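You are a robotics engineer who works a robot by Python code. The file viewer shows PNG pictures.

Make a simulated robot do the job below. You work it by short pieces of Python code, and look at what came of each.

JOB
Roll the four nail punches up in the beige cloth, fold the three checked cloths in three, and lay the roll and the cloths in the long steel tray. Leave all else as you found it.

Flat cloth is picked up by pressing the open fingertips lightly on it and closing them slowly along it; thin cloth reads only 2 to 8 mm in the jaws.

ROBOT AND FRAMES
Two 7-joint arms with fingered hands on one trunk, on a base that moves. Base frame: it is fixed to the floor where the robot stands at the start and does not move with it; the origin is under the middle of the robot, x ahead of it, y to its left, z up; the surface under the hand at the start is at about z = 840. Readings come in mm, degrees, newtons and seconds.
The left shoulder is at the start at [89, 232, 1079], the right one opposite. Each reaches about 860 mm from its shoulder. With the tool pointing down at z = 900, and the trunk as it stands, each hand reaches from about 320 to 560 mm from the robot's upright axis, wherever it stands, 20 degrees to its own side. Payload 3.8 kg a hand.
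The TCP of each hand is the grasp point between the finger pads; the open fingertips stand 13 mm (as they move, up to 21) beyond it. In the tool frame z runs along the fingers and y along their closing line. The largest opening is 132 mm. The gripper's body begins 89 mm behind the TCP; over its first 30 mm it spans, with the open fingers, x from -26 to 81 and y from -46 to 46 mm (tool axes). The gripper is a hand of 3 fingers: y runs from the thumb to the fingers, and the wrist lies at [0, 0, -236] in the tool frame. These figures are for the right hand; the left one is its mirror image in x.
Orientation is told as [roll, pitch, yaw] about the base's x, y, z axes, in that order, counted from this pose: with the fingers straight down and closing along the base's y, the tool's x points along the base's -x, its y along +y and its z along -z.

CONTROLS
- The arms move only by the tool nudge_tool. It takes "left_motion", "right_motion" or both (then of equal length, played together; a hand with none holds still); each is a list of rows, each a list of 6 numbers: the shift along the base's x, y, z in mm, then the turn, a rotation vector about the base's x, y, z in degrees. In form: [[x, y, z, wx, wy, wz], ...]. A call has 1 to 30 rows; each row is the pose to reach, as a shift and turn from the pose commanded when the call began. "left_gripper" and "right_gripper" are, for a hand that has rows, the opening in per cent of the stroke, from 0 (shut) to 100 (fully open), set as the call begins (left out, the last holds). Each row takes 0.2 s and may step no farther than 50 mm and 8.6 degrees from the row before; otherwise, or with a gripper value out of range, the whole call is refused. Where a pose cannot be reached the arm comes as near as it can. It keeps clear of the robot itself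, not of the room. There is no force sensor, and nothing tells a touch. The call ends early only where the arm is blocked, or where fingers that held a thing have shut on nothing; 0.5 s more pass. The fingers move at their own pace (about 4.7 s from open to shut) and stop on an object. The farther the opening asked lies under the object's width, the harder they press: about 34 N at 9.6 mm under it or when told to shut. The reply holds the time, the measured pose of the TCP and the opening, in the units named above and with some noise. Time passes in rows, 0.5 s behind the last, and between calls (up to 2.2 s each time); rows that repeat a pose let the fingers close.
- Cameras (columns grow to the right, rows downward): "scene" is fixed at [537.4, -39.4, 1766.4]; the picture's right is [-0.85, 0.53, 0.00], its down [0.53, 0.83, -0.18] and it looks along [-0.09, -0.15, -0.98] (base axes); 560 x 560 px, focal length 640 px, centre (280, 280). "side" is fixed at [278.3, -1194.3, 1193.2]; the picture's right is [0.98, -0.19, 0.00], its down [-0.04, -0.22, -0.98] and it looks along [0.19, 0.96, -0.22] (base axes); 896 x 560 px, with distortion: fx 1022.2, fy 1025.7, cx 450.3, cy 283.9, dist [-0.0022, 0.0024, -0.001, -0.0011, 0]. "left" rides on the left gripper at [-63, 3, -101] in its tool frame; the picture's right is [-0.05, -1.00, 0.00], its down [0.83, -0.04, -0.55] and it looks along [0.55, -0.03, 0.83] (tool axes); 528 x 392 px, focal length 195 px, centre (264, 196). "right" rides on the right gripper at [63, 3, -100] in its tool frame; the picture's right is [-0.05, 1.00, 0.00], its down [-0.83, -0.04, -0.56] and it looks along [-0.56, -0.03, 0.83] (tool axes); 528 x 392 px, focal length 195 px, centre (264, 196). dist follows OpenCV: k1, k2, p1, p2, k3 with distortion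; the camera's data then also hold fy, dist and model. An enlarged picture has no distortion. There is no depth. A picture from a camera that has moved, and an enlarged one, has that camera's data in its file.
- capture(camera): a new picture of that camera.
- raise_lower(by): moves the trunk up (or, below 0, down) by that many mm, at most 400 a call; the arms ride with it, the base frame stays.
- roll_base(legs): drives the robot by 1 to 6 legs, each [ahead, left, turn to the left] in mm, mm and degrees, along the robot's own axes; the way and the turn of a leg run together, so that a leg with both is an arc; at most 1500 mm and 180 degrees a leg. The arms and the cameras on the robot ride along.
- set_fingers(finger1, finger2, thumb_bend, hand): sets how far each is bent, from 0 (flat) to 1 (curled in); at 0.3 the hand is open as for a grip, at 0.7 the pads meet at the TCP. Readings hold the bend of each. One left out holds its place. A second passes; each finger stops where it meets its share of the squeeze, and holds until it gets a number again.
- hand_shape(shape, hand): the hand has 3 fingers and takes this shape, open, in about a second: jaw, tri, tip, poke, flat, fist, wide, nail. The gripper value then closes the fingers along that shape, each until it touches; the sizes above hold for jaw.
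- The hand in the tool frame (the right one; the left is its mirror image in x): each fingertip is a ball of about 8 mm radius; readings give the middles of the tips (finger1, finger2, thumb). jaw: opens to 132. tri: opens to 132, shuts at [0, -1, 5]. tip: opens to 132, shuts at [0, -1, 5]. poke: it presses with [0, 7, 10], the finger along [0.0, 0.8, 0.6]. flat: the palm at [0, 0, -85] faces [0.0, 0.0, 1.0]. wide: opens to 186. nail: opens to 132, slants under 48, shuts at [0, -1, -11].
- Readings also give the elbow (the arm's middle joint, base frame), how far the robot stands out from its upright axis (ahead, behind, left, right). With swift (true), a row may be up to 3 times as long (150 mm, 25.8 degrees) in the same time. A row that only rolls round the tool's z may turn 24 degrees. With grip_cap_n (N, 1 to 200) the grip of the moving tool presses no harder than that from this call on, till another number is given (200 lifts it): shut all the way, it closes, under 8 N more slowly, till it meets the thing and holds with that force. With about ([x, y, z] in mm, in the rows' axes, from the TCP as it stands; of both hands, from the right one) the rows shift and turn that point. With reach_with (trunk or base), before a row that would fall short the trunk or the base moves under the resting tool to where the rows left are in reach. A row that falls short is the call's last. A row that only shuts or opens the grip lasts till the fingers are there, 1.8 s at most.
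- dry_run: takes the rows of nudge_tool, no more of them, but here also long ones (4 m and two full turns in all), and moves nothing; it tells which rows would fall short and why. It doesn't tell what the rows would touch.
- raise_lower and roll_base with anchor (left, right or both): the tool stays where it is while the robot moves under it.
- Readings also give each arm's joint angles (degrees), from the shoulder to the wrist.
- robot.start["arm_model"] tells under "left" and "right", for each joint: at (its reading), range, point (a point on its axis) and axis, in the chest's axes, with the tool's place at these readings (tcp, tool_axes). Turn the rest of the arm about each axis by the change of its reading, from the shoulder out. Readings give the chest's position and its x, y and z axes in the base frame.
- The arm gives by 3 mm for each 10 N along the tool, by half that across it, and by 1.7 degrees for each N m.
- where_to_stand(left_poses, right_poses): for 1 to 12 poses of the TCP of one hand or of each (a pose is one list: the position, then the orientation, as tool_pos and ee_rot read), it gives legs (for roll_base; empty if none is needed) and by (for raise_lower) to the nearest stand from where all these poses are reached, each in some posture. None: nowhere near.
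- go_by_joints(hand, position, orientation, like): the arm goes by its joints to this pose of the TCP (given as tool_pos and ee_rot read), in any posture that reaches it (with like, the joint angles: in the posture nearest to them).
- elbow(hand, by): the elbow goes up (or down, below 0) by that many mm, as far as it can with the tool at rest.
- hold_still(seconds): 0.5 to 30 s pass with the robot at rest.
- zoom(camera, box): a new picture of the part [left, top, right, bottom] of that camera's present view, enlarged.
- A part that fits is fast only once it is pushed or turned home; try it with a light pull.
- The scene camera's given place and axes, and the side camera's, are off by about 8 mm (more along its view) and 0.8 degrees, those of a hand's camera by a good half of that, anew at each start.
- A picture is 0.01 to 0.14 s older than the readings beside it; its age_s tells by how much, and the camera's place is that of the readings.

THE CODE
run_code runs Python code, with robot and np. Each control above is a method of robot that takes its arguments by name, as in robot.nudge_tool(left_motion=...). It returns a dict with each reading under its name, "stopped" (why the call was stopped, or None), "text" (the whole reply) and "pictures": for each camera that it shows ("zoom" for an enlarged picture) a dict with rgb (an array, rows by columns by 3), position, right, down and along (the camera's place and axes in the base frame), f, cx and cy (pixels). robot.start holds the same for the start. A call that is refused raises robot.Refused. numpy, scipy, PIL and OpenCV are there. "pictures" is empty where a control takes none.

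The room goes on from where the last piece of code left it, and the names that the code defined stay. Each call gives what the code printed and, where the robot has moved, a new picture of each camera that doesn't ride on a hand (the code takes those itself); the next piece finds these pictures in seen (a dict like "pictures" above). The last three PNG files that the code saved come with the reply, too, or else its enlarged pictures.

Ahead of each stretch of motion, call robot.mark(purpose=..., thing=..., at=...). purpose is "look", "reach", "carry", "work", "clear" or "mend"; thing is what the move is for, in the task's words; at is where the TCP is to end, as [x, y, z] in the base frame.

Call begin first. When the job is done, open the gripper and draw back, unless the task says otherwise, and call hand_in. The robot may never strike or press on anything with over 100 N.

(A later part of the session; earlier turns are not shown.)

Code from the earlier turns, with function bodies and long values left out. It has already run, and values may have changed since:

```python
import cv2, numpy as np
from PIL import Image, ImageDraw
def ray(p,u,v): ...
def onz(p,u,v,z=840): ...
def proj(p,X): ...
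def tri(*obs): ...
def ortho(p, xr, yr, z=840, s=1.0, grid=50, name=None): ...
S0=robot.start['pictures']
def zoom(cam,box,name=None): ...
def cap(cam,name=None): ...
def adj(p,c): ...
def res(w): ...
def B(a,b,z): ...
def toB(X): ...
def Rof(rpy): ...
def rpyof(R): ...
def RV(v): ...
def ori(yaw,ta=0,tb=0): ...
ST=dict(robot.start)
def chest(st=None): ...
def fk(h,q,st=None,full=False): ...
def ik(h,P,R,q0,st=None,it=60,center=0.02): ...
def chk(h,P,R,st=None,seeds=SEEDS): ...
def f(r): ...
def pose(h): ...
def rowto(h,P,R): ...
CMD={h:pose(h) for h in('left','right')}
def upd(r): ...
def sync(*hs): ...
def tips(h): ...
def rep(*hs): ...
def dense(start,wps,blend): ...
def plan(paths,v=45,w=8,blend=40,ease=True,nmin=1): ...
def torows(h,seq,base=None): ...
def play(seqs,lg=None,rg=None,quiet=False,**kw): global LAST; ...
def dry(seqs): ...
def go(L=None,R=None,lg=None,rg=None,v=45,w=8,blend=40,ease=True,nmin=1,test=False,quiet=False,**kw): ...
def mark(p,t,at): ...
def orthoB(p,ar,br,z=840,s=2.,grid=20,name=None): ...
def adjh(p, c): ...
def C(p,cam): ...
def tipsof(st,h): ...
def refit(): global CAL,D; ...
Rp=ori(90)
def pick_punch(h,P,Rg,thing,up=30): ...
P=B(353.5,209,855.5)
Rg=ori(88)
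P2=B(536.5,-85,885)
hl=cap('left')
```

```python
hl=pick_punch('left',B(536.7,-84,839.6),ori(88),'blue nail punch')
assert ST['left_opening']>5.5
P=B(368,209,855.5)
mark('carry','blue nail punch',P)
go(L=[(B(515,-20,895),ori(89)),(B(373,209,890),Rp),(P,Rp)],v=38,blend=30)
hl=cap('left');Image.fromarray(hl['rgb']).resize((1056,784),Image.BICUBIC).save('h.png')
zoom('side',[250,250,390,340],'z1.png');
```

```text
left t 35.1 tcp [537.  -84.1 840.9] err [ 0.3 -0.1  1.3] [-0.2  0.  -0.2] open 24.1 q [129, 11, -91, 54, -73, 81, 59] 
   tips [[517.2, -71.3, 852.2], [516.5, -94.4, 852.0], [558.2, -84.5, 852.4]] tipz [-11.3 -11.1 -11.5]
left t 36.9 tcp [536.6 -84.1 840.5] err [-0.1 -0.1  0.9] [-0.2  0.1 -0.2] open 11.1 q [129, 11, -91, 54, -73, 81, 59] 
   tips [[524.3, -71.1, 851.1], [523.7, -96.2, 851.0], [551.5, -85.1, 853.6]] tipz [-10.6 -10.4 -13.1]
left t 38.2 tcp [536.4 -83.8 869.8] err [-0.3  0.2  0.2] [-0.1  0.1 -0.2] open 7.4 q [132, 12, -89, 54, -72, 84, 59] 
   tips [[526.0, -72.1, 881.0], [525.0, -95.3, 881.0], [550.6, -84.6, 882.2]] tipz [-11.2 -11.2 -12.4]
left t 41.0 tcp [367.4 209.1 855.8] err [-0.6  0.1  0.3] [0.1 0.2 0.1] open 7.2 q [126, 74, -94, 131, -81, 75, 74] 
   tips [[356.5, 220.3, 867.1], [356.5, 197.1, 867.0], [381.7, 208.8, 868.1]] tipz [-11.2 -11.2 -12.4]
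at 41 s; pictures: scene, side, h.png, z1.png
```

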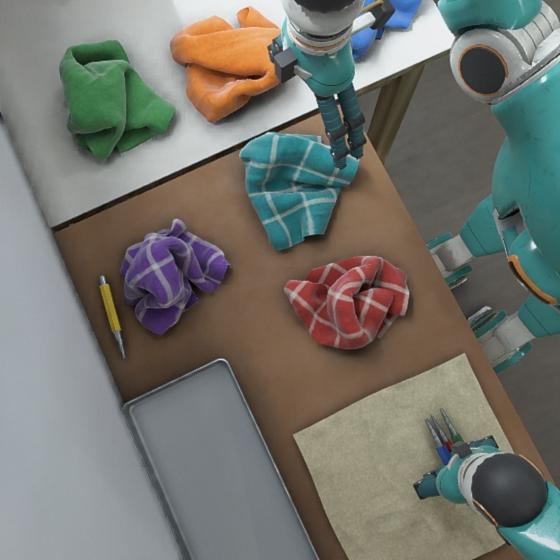

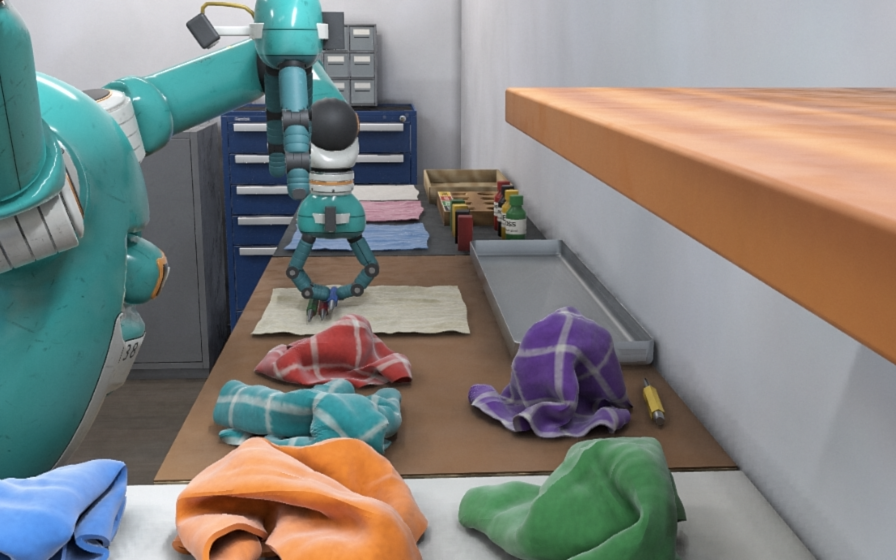

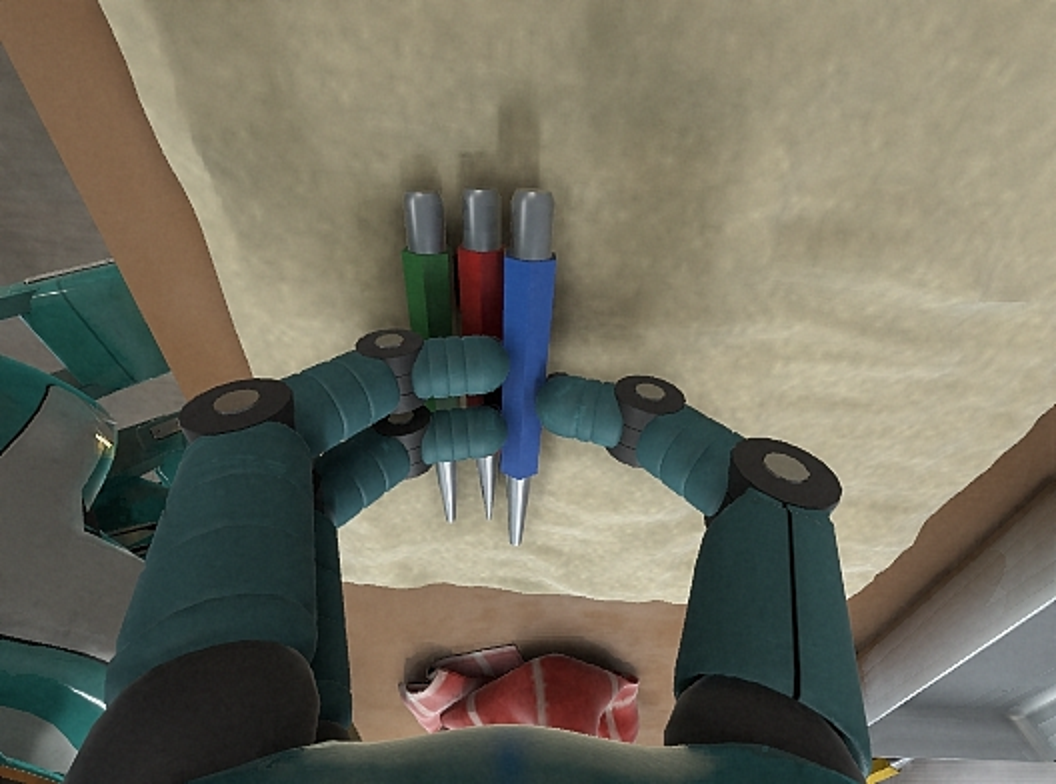

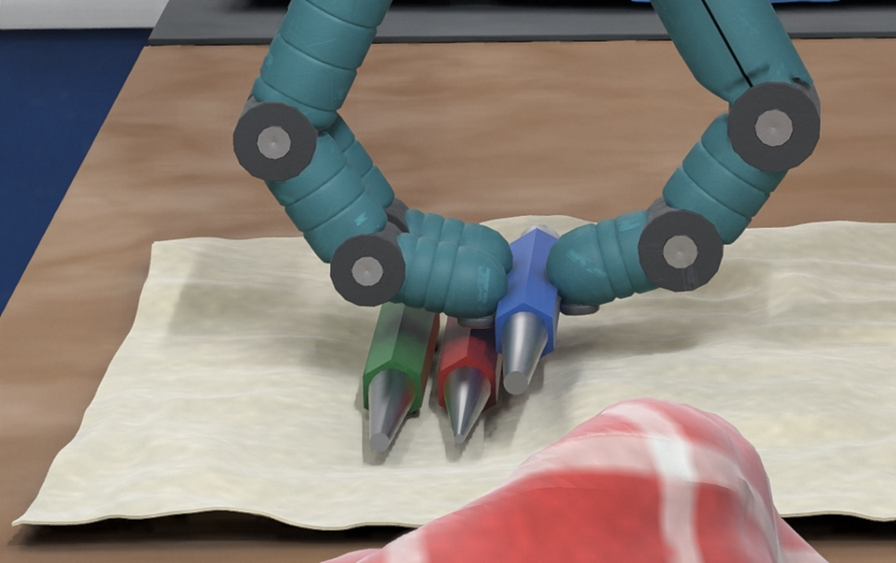

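```python
mark('clear','blue nail punch',B(345,300,960))
play({'left':[(P,Rp)]*3},lg=25,quiet=True)
go(L=[(B(368,209,900),Rp),(B(370,300,960),Rp)],blend=40)
sdC=C(S0['side'],'side');scC=C(S0['scene'],'scene');rC=C(S0['right'],'right')
o,d=ray(sdC,506,88)
for t in(400,500,600,700,750,800):
    X=o+d*t;print(t,toB(X),proj(scC,X),proj(rC,X),'thick',34/1025*t)
def ona(p,u,v,a):
    o,d=ray(p,u,v);o,d=toB(o),toB(d);return o+d*(a-o[0])/d[0]
print('bracket',ona(rC,20,338,733),ona(rC,0,360,733))
zoom('right',[0,230,220,392],'z1.png')
zoom('side',[250,250,390,340],'z2.png')
orthoB(C(cap('scene'),'scene'),(480,780),(-380,-40),z=844,s=3,name='o1.png');
```

```text
left t 44.1 tcp [369.3 300.5 960.6] err [-0.7  0.5  0.6] [-0.   0.3  0.1] open 23.5 q [134, 92, -88, 125, -67, 90, 54] 
   tips [[348.3, 312.9, 971.8], [349.6, 288.6, 971.5], [391.0, 301.4, 972.3]] tipz [-11.1 -10.8 -11.8]
400 [ 480.4 -751.8 1177.5] [  22.  -257.4] [-783.9  447.9] thick 13.26829268292683
500 [ 492.6 -652.7 1173.7] [  46.4 -183. ] [-465.7  438.5] thick 16.585365853658537
600 [ 504.7 -553.5 1169.8] [  71.7 -105.6] [-222.6  431.4] thick 19.902439024390244
700 [ 516.9 -454.3 1166. ] [ 98.1 -25. ] [-30.8 425.7] thick 23.219512195121954
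750 [ 523.  -404.7 1164. ] [111.7  16.6] [ 50.7 423.3] thick 24.878048780487806
800 [ 529.1 -355.1 1162.1] [125.6  59.1] [124.4 421.1] thick 26.53658536585366
bracket [ 733.  -672.5 1042.2] [ 733.  -673.4 1073.6]
at 44 s; pictures: scene, side, z1.png, z2.png, o1.png
```

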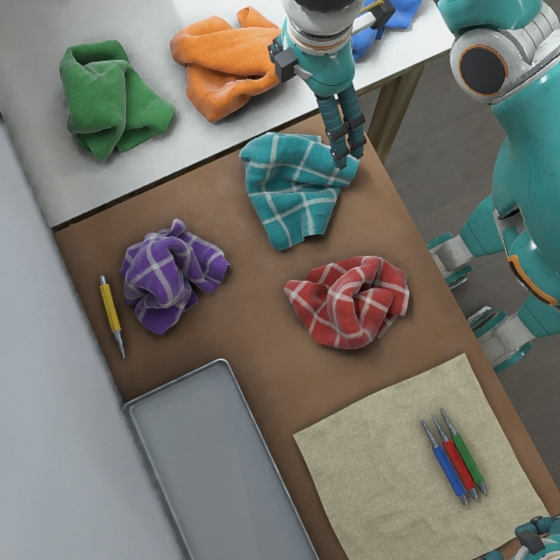

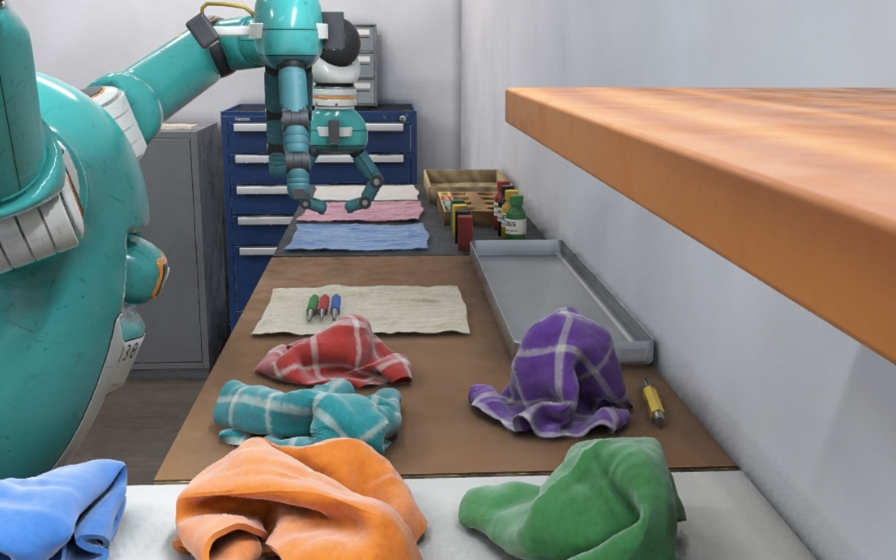

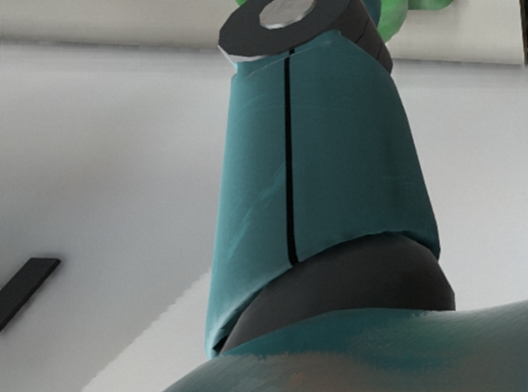

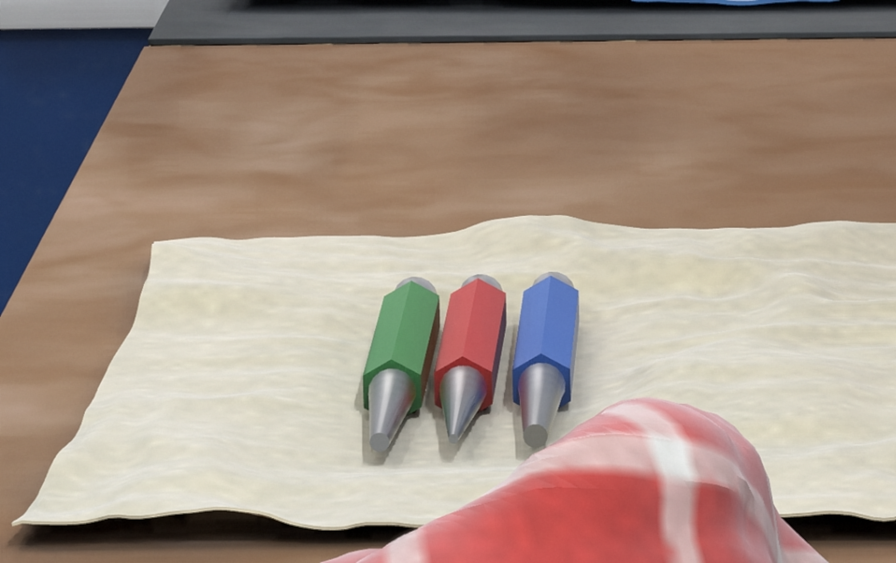

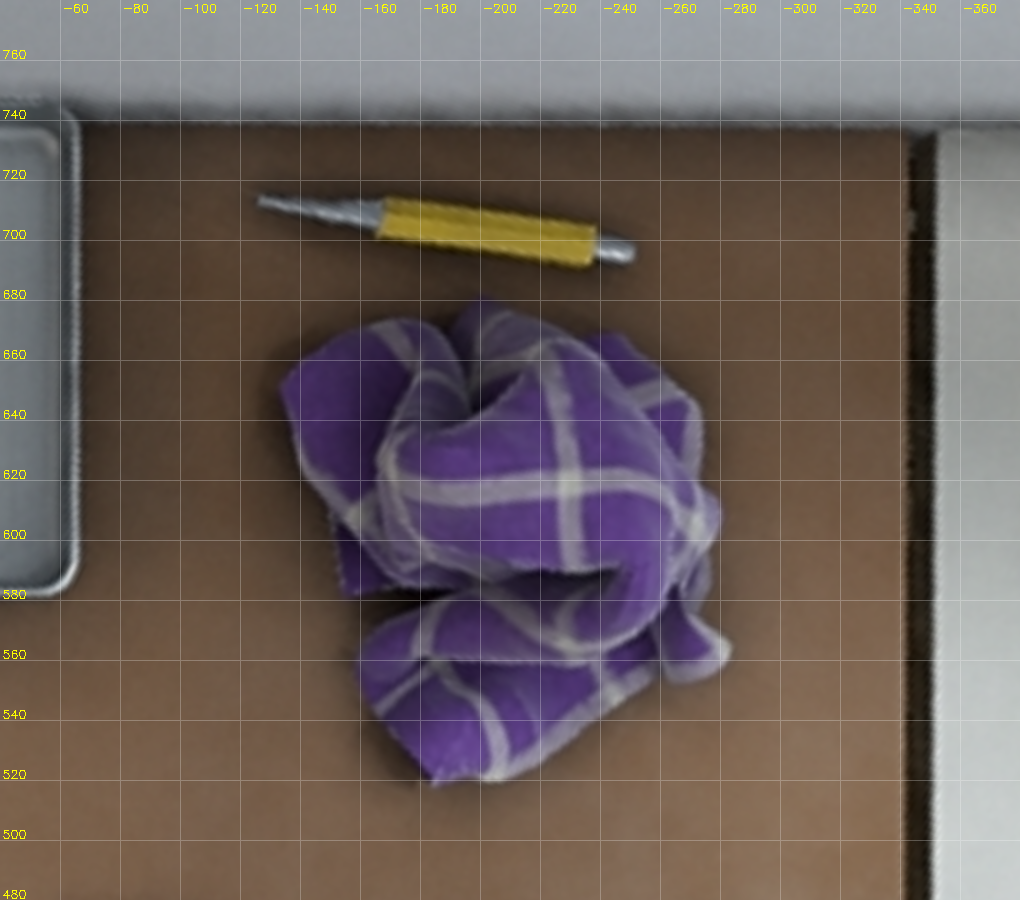

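```python
q0=np.array(ST['right_joint angles'])
for P,R in[(B(520,-150,1040),ori(90)),(B(480,-180,1060),ori(60))]:
  q1,ep,er=ik('right',P,R,[120,60,-80,90,-70,85,50]);print(q1,ep,er)
  for t in np.linspace(0,1,9):
    p,Rt,pts,_=fk('right',q0+(q1-q0)*t,full=True);print(round(t,2),toB(p),toB(Rt[:,2]).round(2),'elbow',toB(pts[3]),'wrist',toB(pts[5]))
zoom('scene',[105,200,245,350],'z1.png');zoom('side',[460,295,660,445],'z2.png');
```

```text
[143.5  75.2 -91.5  97.6 -62.7  96.9  59.8] 2.9673135796061134e-13 1.8089026225443014e-14
0.0 [ 356.4 -259.3 1082.8] [-0. -0. -1.] elbow [ 167.6 -478.7 1251.6] wrist [ 357.9 -258.  1319.1]
0.12 [ 379.  -274.2 1078.1] [ 0.   0.1 -1. ] elbow [ 173.1 -501.1 1218. ] wrist [ 377.  -303.8 1312.6]
0.25 [ 402.8 -277.4 1067.4] [ 0.   0.2 -1. ] elbow [ 191.3 -513.3 1186.5] wrist [ 402.  -332.2 1297.3]
0.38 [ 427.1 -267.5 1054.1] [-0.   0.3 -0.9] elbow [ 219.6 -514.5 1162.3] wrist [ 432.1 -339.4 1279.2]
0.5 [ 450.3 -246.4 1041.7] [-0.1  0.3 -0.9] elbow [ 253.8 -504.9 1149.1] wrist [ 463.4 -325.1 1264.2]
0.62 [ 470.8 -218.2 1032.5] [-0.1  0.3 -0.9] elbow [ 288.9 -485.5 1149.3] wrist [ 491.  -292.5 1256. ]
0.75 [ 488.2 -188.9 1027.9] [-0.1  0.2 -1. ] elbow [ 319.6 -458.4 1163.5] wrist [ 510.6 -247.5 1255.8]
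0.88 [ 503.9 -164.4 1029.5] [-0.1  0.1 -1. ] elbow [ 341.1 -425.8 1190.3] wrist [ 520.1 -197.6 1263. ]
1.0 [ 520. -150. 1040.] [-0.  0. -1.] elbow [ 349.5 -390.7 1227. ] wrist [ 519.9 -149.9 1276.4]
[146.   82.7 -89.1 105.2 -60.3 100.7  92. ] 2.8563464471519893e-13 1.657313430786996e-14
0.0 [ 356.4 -259.3 1082.8] [-0. -0. -1.] elbow [ 167.6 -478.7 1251.6] wrist [ 357.9 -258.  1319.1]
0.12 [ 373.  -274.6 1079.4] [ 0.   0.1 -1. ] elbow [ 169.6 -499.4 1222. ] wrist [ 370.8 -298.5 1314.6]
0.25 [ 390.6 -279.3 1071.1] [ 0.   0.2 -1. ] elbow [ 183.2 -511.9 1194.1] wrist [ 389.  -324.4 1303.2]
0.38 [ 409.  -272.9 1061.2] [-0.   0.2 -1. ] elbow [ 206.2 -515.4 1172.1] wrist [ 411.6 -332.7 1289.9]
0.5 [ 426.9 -257.1 1052.4] [-0.   0.3 -1. ] elbow [ 235.  -509.9 1159.8] wrist [ 435.9 -323.2 1279.2]
0.62 [ 443.  -235.2 1046.8] [-0.1  0.3 -1. ] elbow [ 265.4 -496.2 1159.1] wrist [ 457.7 -298.1 1274.2]
0.75 [ 456.7 -212.  1045.4] [-0.1  0.2 -1. ] elbow [ 292.7 -475.9 1170.9] wrist [ 473.5 -262.  1275.9]
0.88 [ 468.7 -192.2 1049.3] [-0.1  0.1 -1. ] elbow [ 312.5 -451.  1194.3] wrist [ 480.9 -220.6 1283.7]
1.0 [ 480. -180. 1060.] [ 0.  0. -1.] elbow [ 321.2 -423.7 1226.9] wrist [ 480.  -179.9 1296.4]
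at 44 s; pictures: z1.png, z2.png
```

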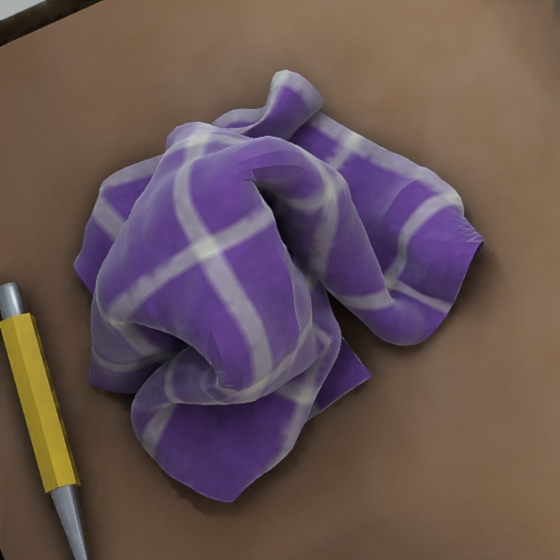

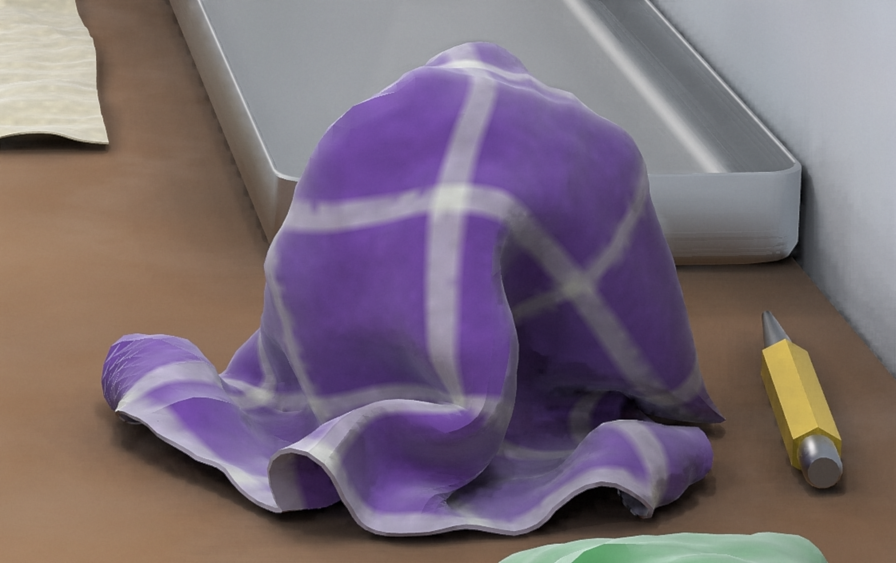

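```python
P,R=B(570,-160,1000),ori(90)
q1,ep,er=ik('right',P,R,[120,60,-80,90,-70,85,50]);print(q1)
mark('reach','purple checked cloth',P)
r=robot.go_by_joints(hand='right',position=P.tolist(),orientation=rpyof(R).tolist(),like=q1.tolist());upd(r);print(r['stopped'])
CMD['right']=(P,R);rep('right')
hr=cap('right');Image.fromarray(hr['rgb']).resize((1056,784),Image.BICUBIC).save('h.png')
zr1=zoom('right',[130,0,330,150],'z1.png')
```

```text
[138.1  72.1 -94.   89.5 -66.5  92.9  52.5]
None
right t 47.9 tcp [ 570.3 -159.8  999.5] err [ 0.3  0.2 -0.5] [-0.2 -0.   0.2] open 131.9 q [136, 72, -92, 89, -68, 94, 53] 
   tips [[496.5, -172.5, 995.1], [496.6, -148.1, 994.9], [645.4, -159.6, 995.7]] tipz [4.4 4.6 3.8]
at 48 s; pictures: scene, side, h.png, z1.png
```

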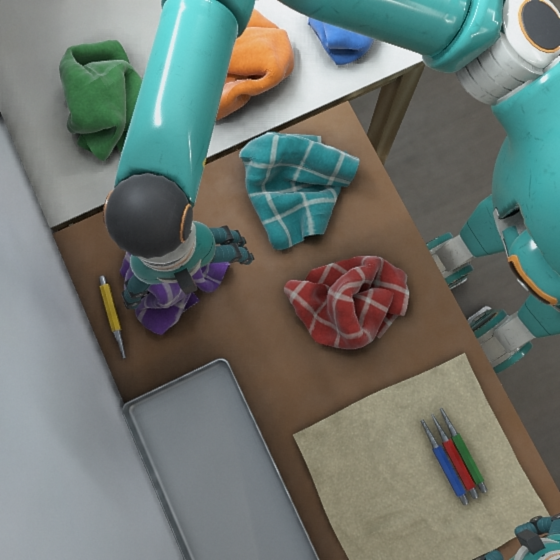

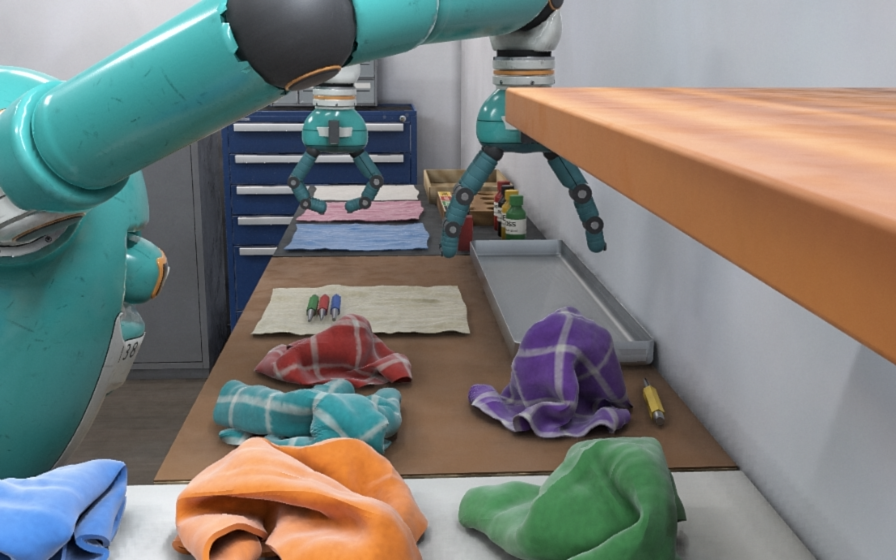

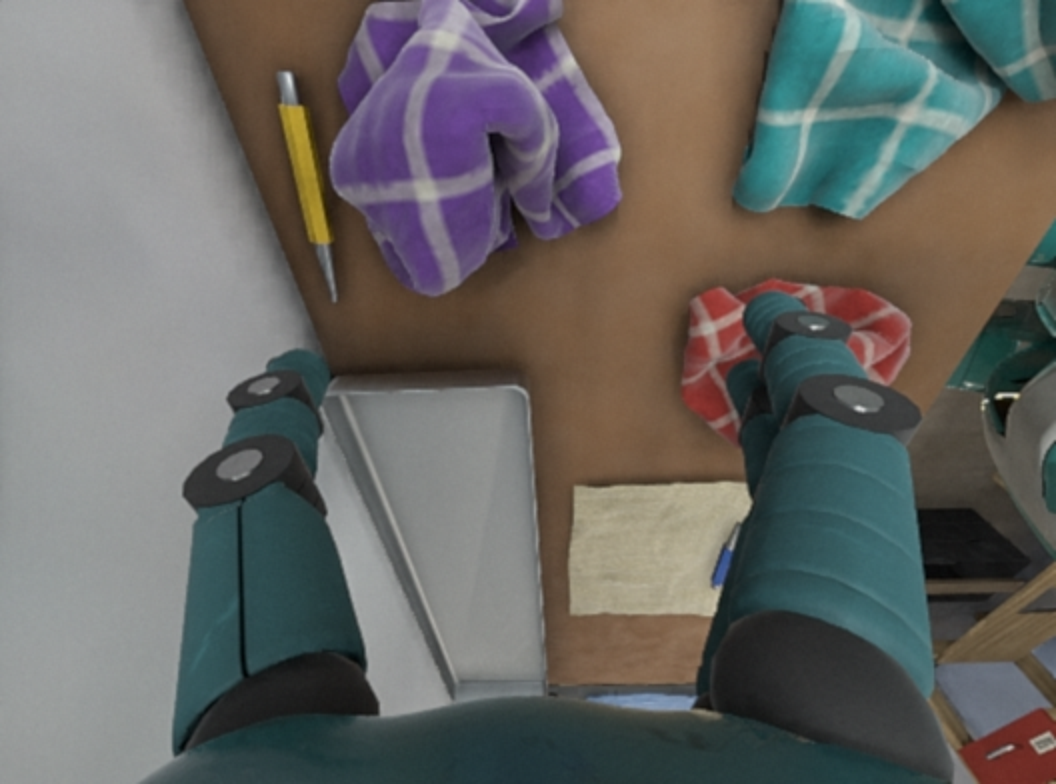

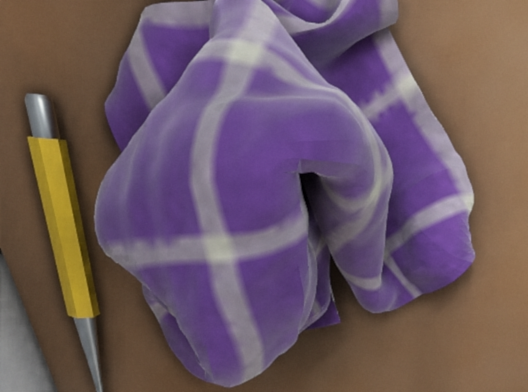

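```python
hl=cap('left');uv=proj(hl,B(600,-190,870));print(uv)
zoom('left',[uv[0]-50,uv[1]-37,uv[0]+50,uv[1]+37],'z1.png')
Image.fromarray(hl['rgb']).resize((1056,784),Image.BICUBIC).save('h.png')
```

```text
[348.9 347.1]
at 48 s; pictures: z1.png, h.png
```

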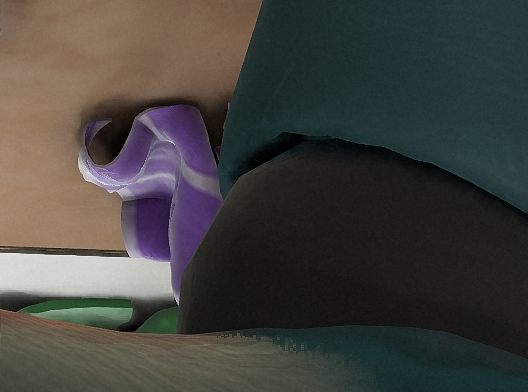

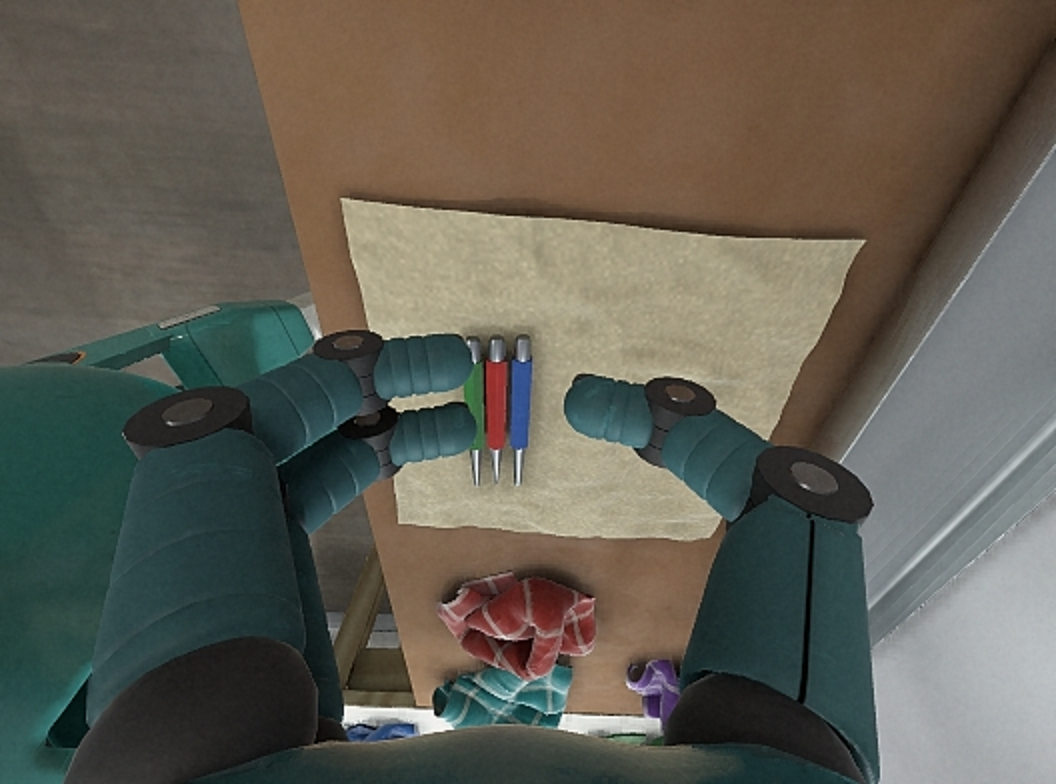

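```python
zl_=C(zoom('left',[uv[0]-50,uv[1]-37,uv[0]+50,uv[1]+37]),'left')
print('corner tip on bench',toB(onz(zl_,110,121,846)),'foot',toB(onz(zl_,145,110,846)),toB(onz(zl_,200,112,846)))
X,e=tri((zl_,88,180),(C(zr1,'right'),470,200));print(toB(X),e)
orthoB(C(hr,'right'),(460,740),(-280,-100),z=860,s=4,name='o1.png')
P=B(531,-186,915);Rg=ori(90)
mark('reach','purple checked cloth',B(531,-186,858))
go(R=[(P,Rg)],rg=50,v=12,grip_cap_n=20)
hr=cap('right');Image.fromarray(hr['rgb']).resize((1056,784),Image.BICUBIC).save('h.png')
zoom('side',[410,260,640,440],'z2.png');
```

```text
corner tip on bench [ 533.6 -180.2  846. ] foot [ 547.4 -167.9  846. ] [ 573.4 -168.5  846. ]
[ 522.3 -205.3  861.5] [2.7, 2.7]
right t 50.2 tcp [ 530.9 -186.2  914.8] err [-0.1 -0.2 -0.2] [-0.1 -0.1  0.1] open 49.5 q [128, 80, -93, 106, -73, 84, 58] 
   tips [[497.7, -197.8, 910.7], [497.6, -174.1, 910.1], [565.5, -186.2, 910.9]] tipz [4.1 4.6 4. ]
at 50 s; pictures: scene, side, o1.png, h.png, z2.png
```

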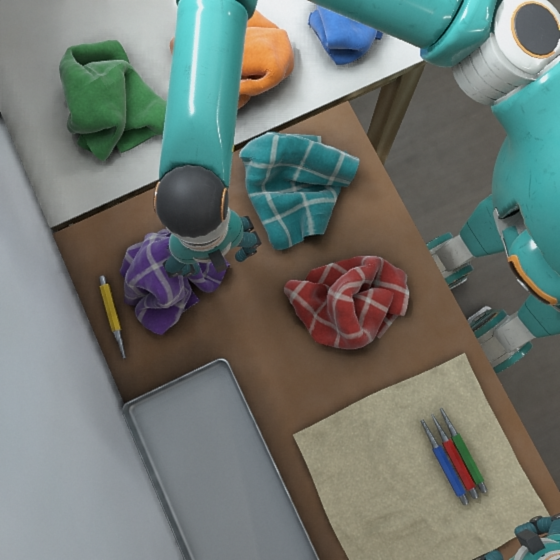

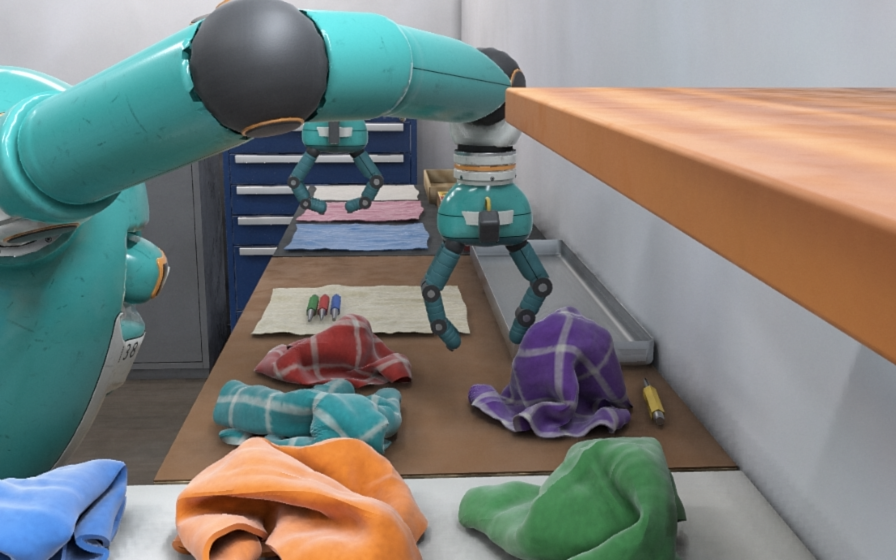

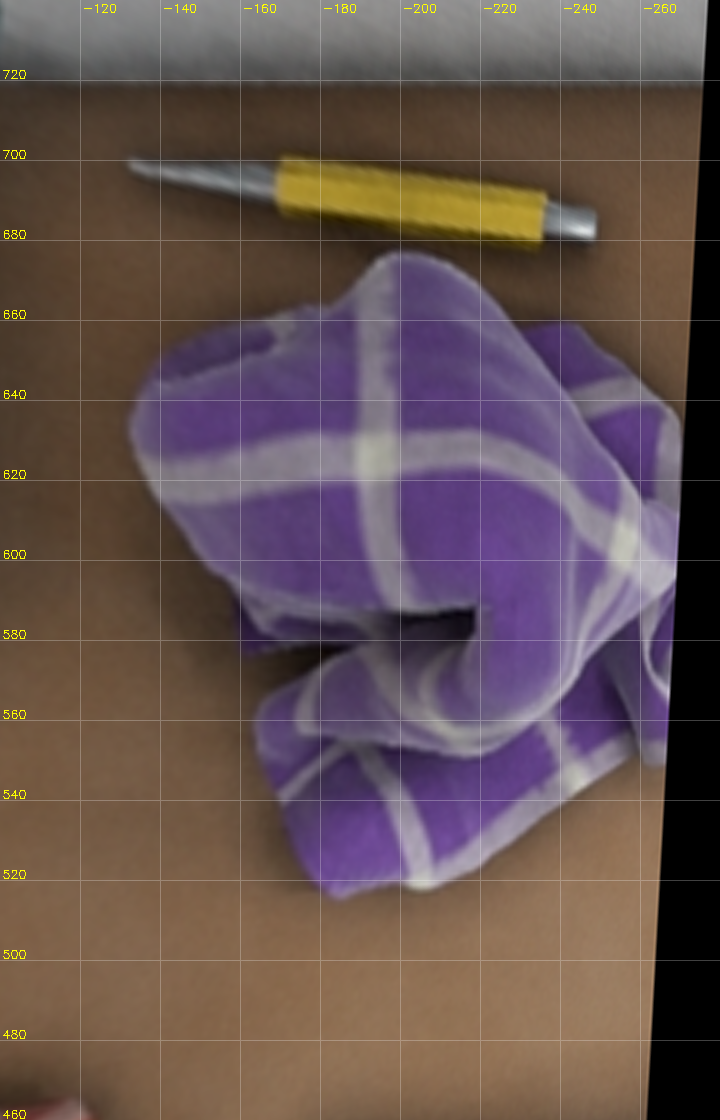

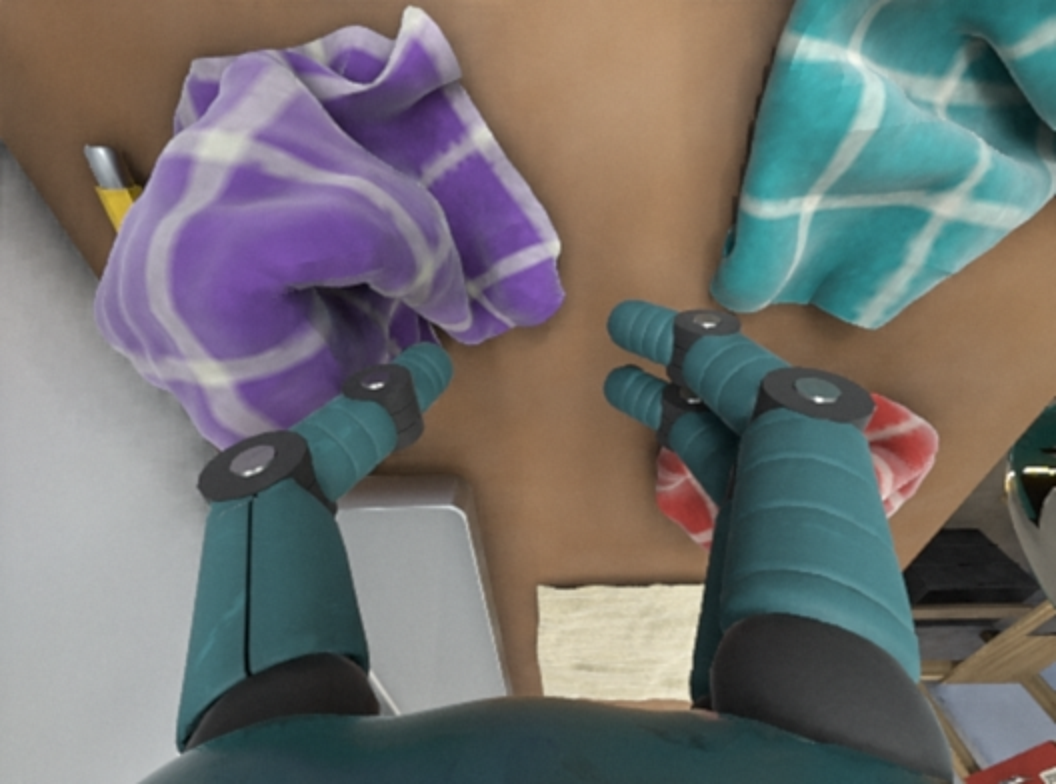

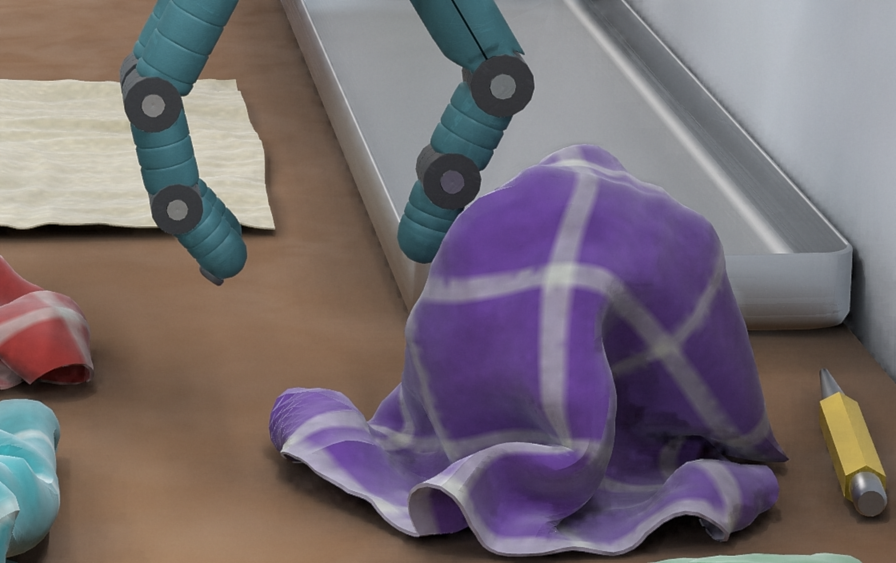

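```python
P=B(526,-188,858.5)
go(R=[(B(522,-188,890),Rg),(P,Rg)],rg=36,v=14)
hr=cap('right');Image.fromarray(hr['rgb']).resize((1056,784),Image.BICUBIC).save('h1.png')
play({'right':[(P,Rg)]*3},rg=0,grip_cap_n=20)
hr=cap('right');Image.fromarray(hr['rgb']).resize((1056,784),Image.BICUBIC).save('h.png')
zoom('side',[410,260,640,440],'z2.png');
```

```text
right t 51.7 tcp [ 526.  -188.   858.6] err [0.  0.  0.1] [-0.2 -0.1  0.2] open 35.3 q [124, 80, -97, 109, -78, 76, 60] 
   tips [[500.8, -200.2, 854.4], [499.9, -175.9, 853.1], [552.4, -187.9, 854.7]] tipz [4.2 5.4 3.9]
right t 54.3 tcp [ 526.  -188.   858.9] err [0.  0.  0.4] [-0.1 -0.1  0.2] open 0.0 q [124, 80, -97, 109, -78, 76, 60] 
   tips [[523.9, -198.9, 853.9], [524.7, -176.3, 854.1], [526.7, -187.8, 855.5]] tipz [5.  4.8 3.4]
at 54 s; pictures: scene, side, h1.png, h.png, z2.png
```

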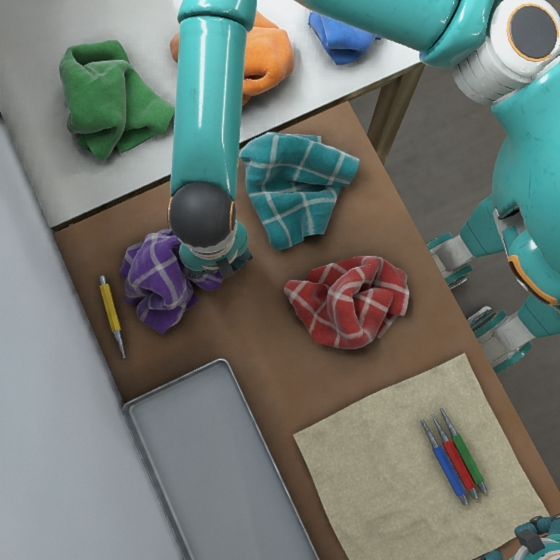

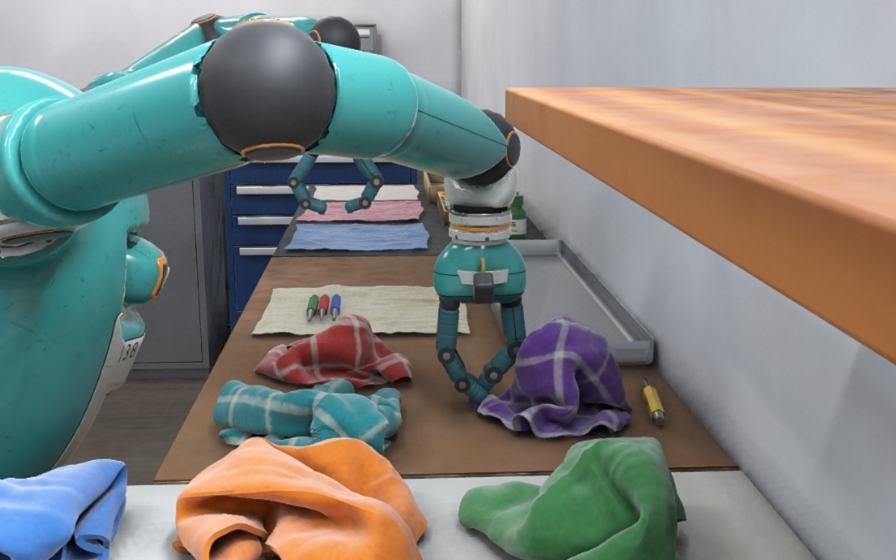

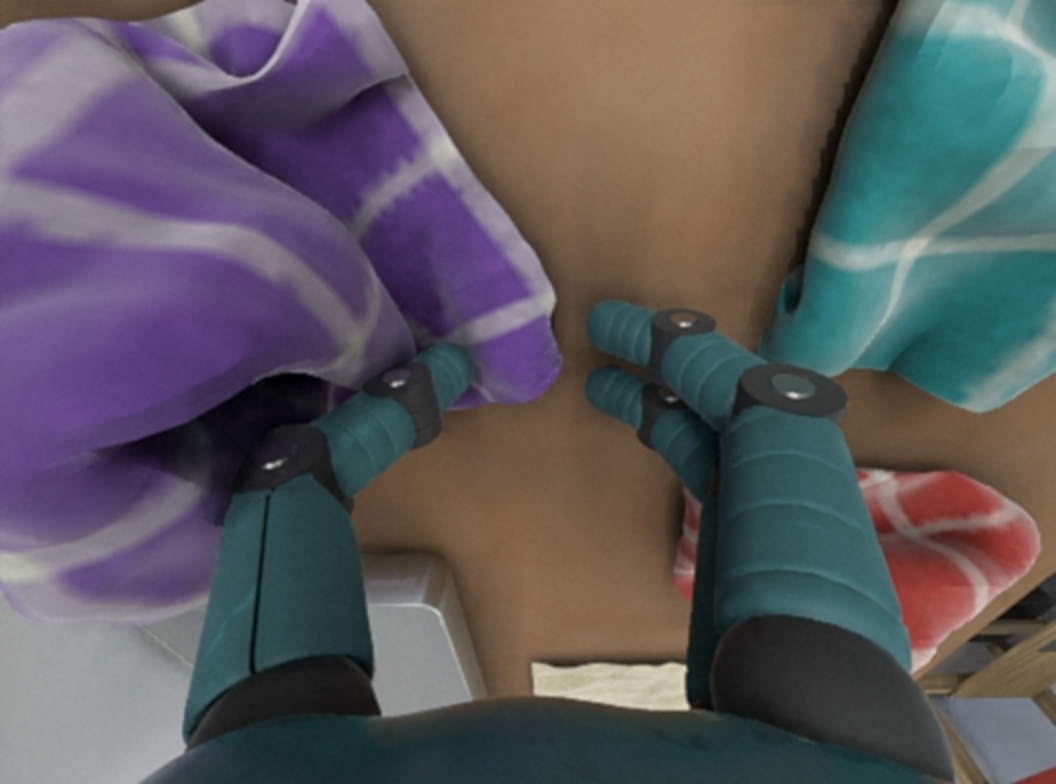

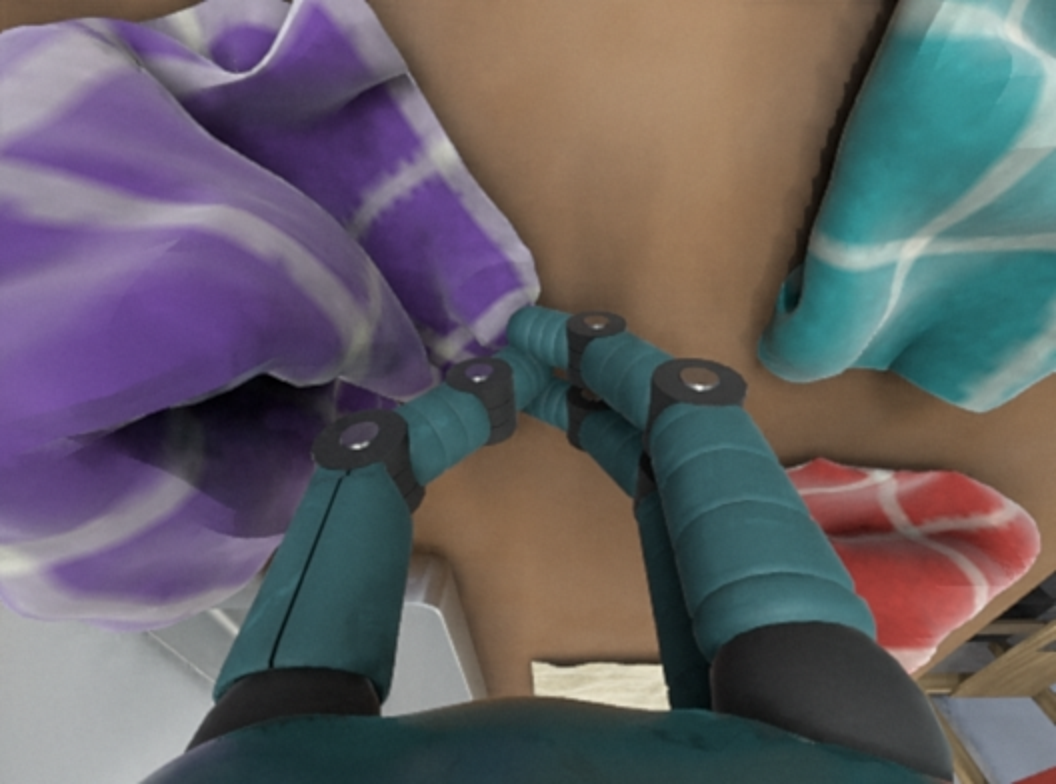

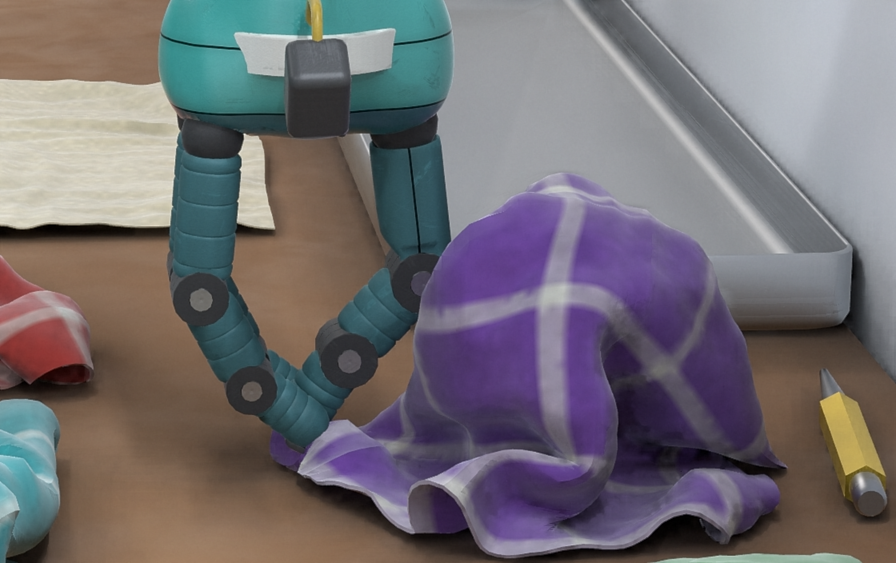

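```python
mark('mend','purple checked cloth',B(526,-190,853))
play({'right':[(B(526,-189,862),Rg)]*3},rg=42,quiet=True)
P=B(526,-190,853)
go(R=[(P,Rg)],v=5)
hr=cap('right');Image.fromarray(hr['rgb']).resize((1056,784),Image.BICUBIC).save('h.png')
zoom('side',[420,330,560,430],'z2.png');
```

```text
right t 56.4 tcp [ 526.  -189.7  852.7] err [-0.   0.3 -0.3] [-0.1 -0.   0.2] open 41.2 q [123, 80, -97, 109, -78, 76, 60] 
   tips [[498.1, -202.7, 847.9], [497.2, -177.8, 846.0], [556.0, -189.8, 848.4]] tipz [4.8 6.7 4.3]
at 57 s; pictures: scene, side, h.png, z2.png
```

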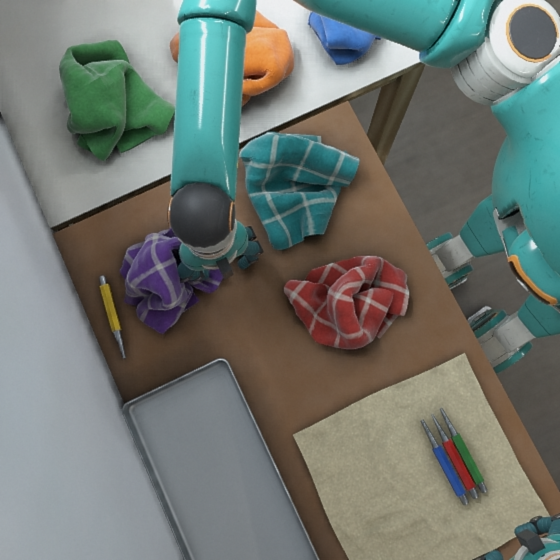

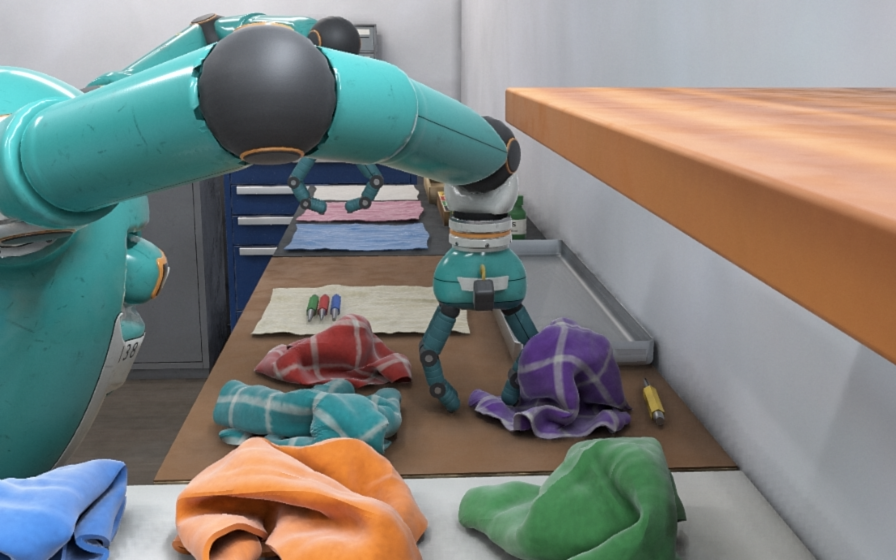

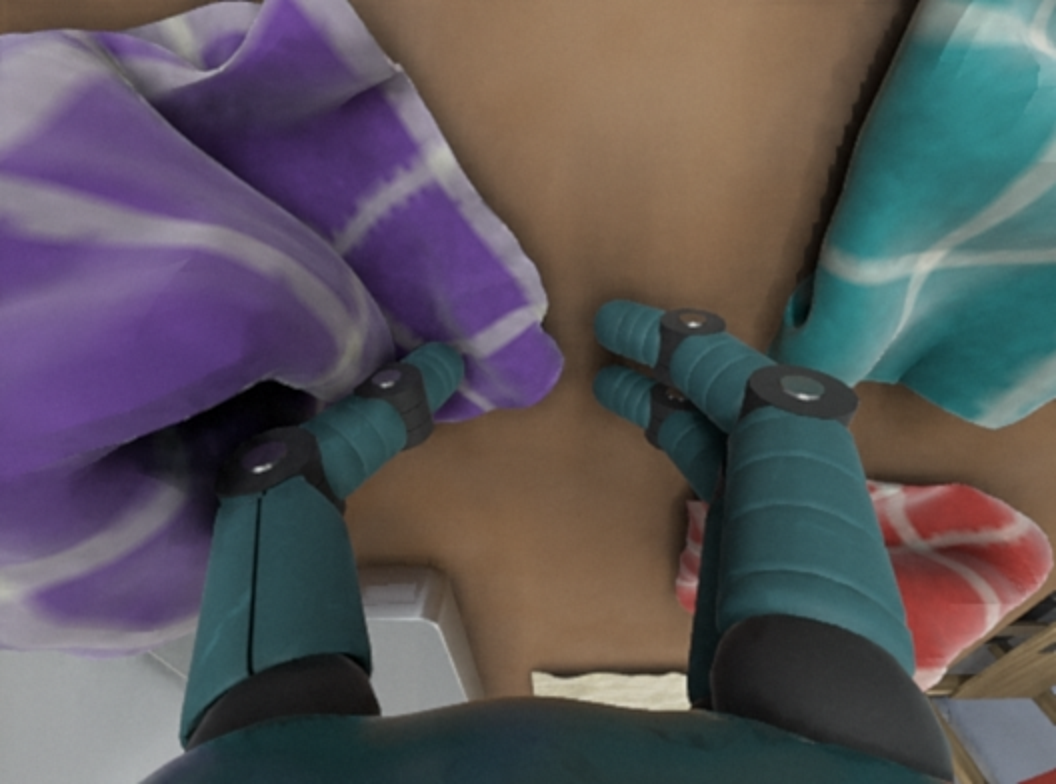

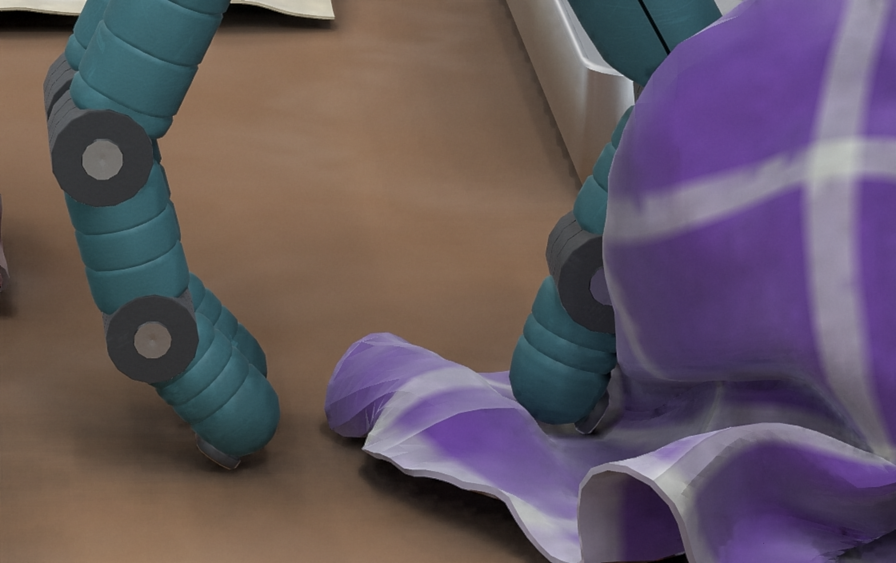

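```python
P=B(527,-190,850)
play({'right':[(P,Rg)]})
zoom('side',[420,330,560,430],'z2.png');
```

```text
right t 57.0 tcp [ 526.7 -190.   852.1] err [-0.3 -0.   2.1] [ 0.  -0.1  0.1] open 41.5 q [123, 80, -97, 109, -78, 76, 60] 
   tips [[497.2, -201.5, 846.0], [497.7, -177.6, 846.7], [556.7, -190.2, 847.9]] tipz [6.  5.3 4.3]
at 57 s; pictures: scene, side, z2.png
```

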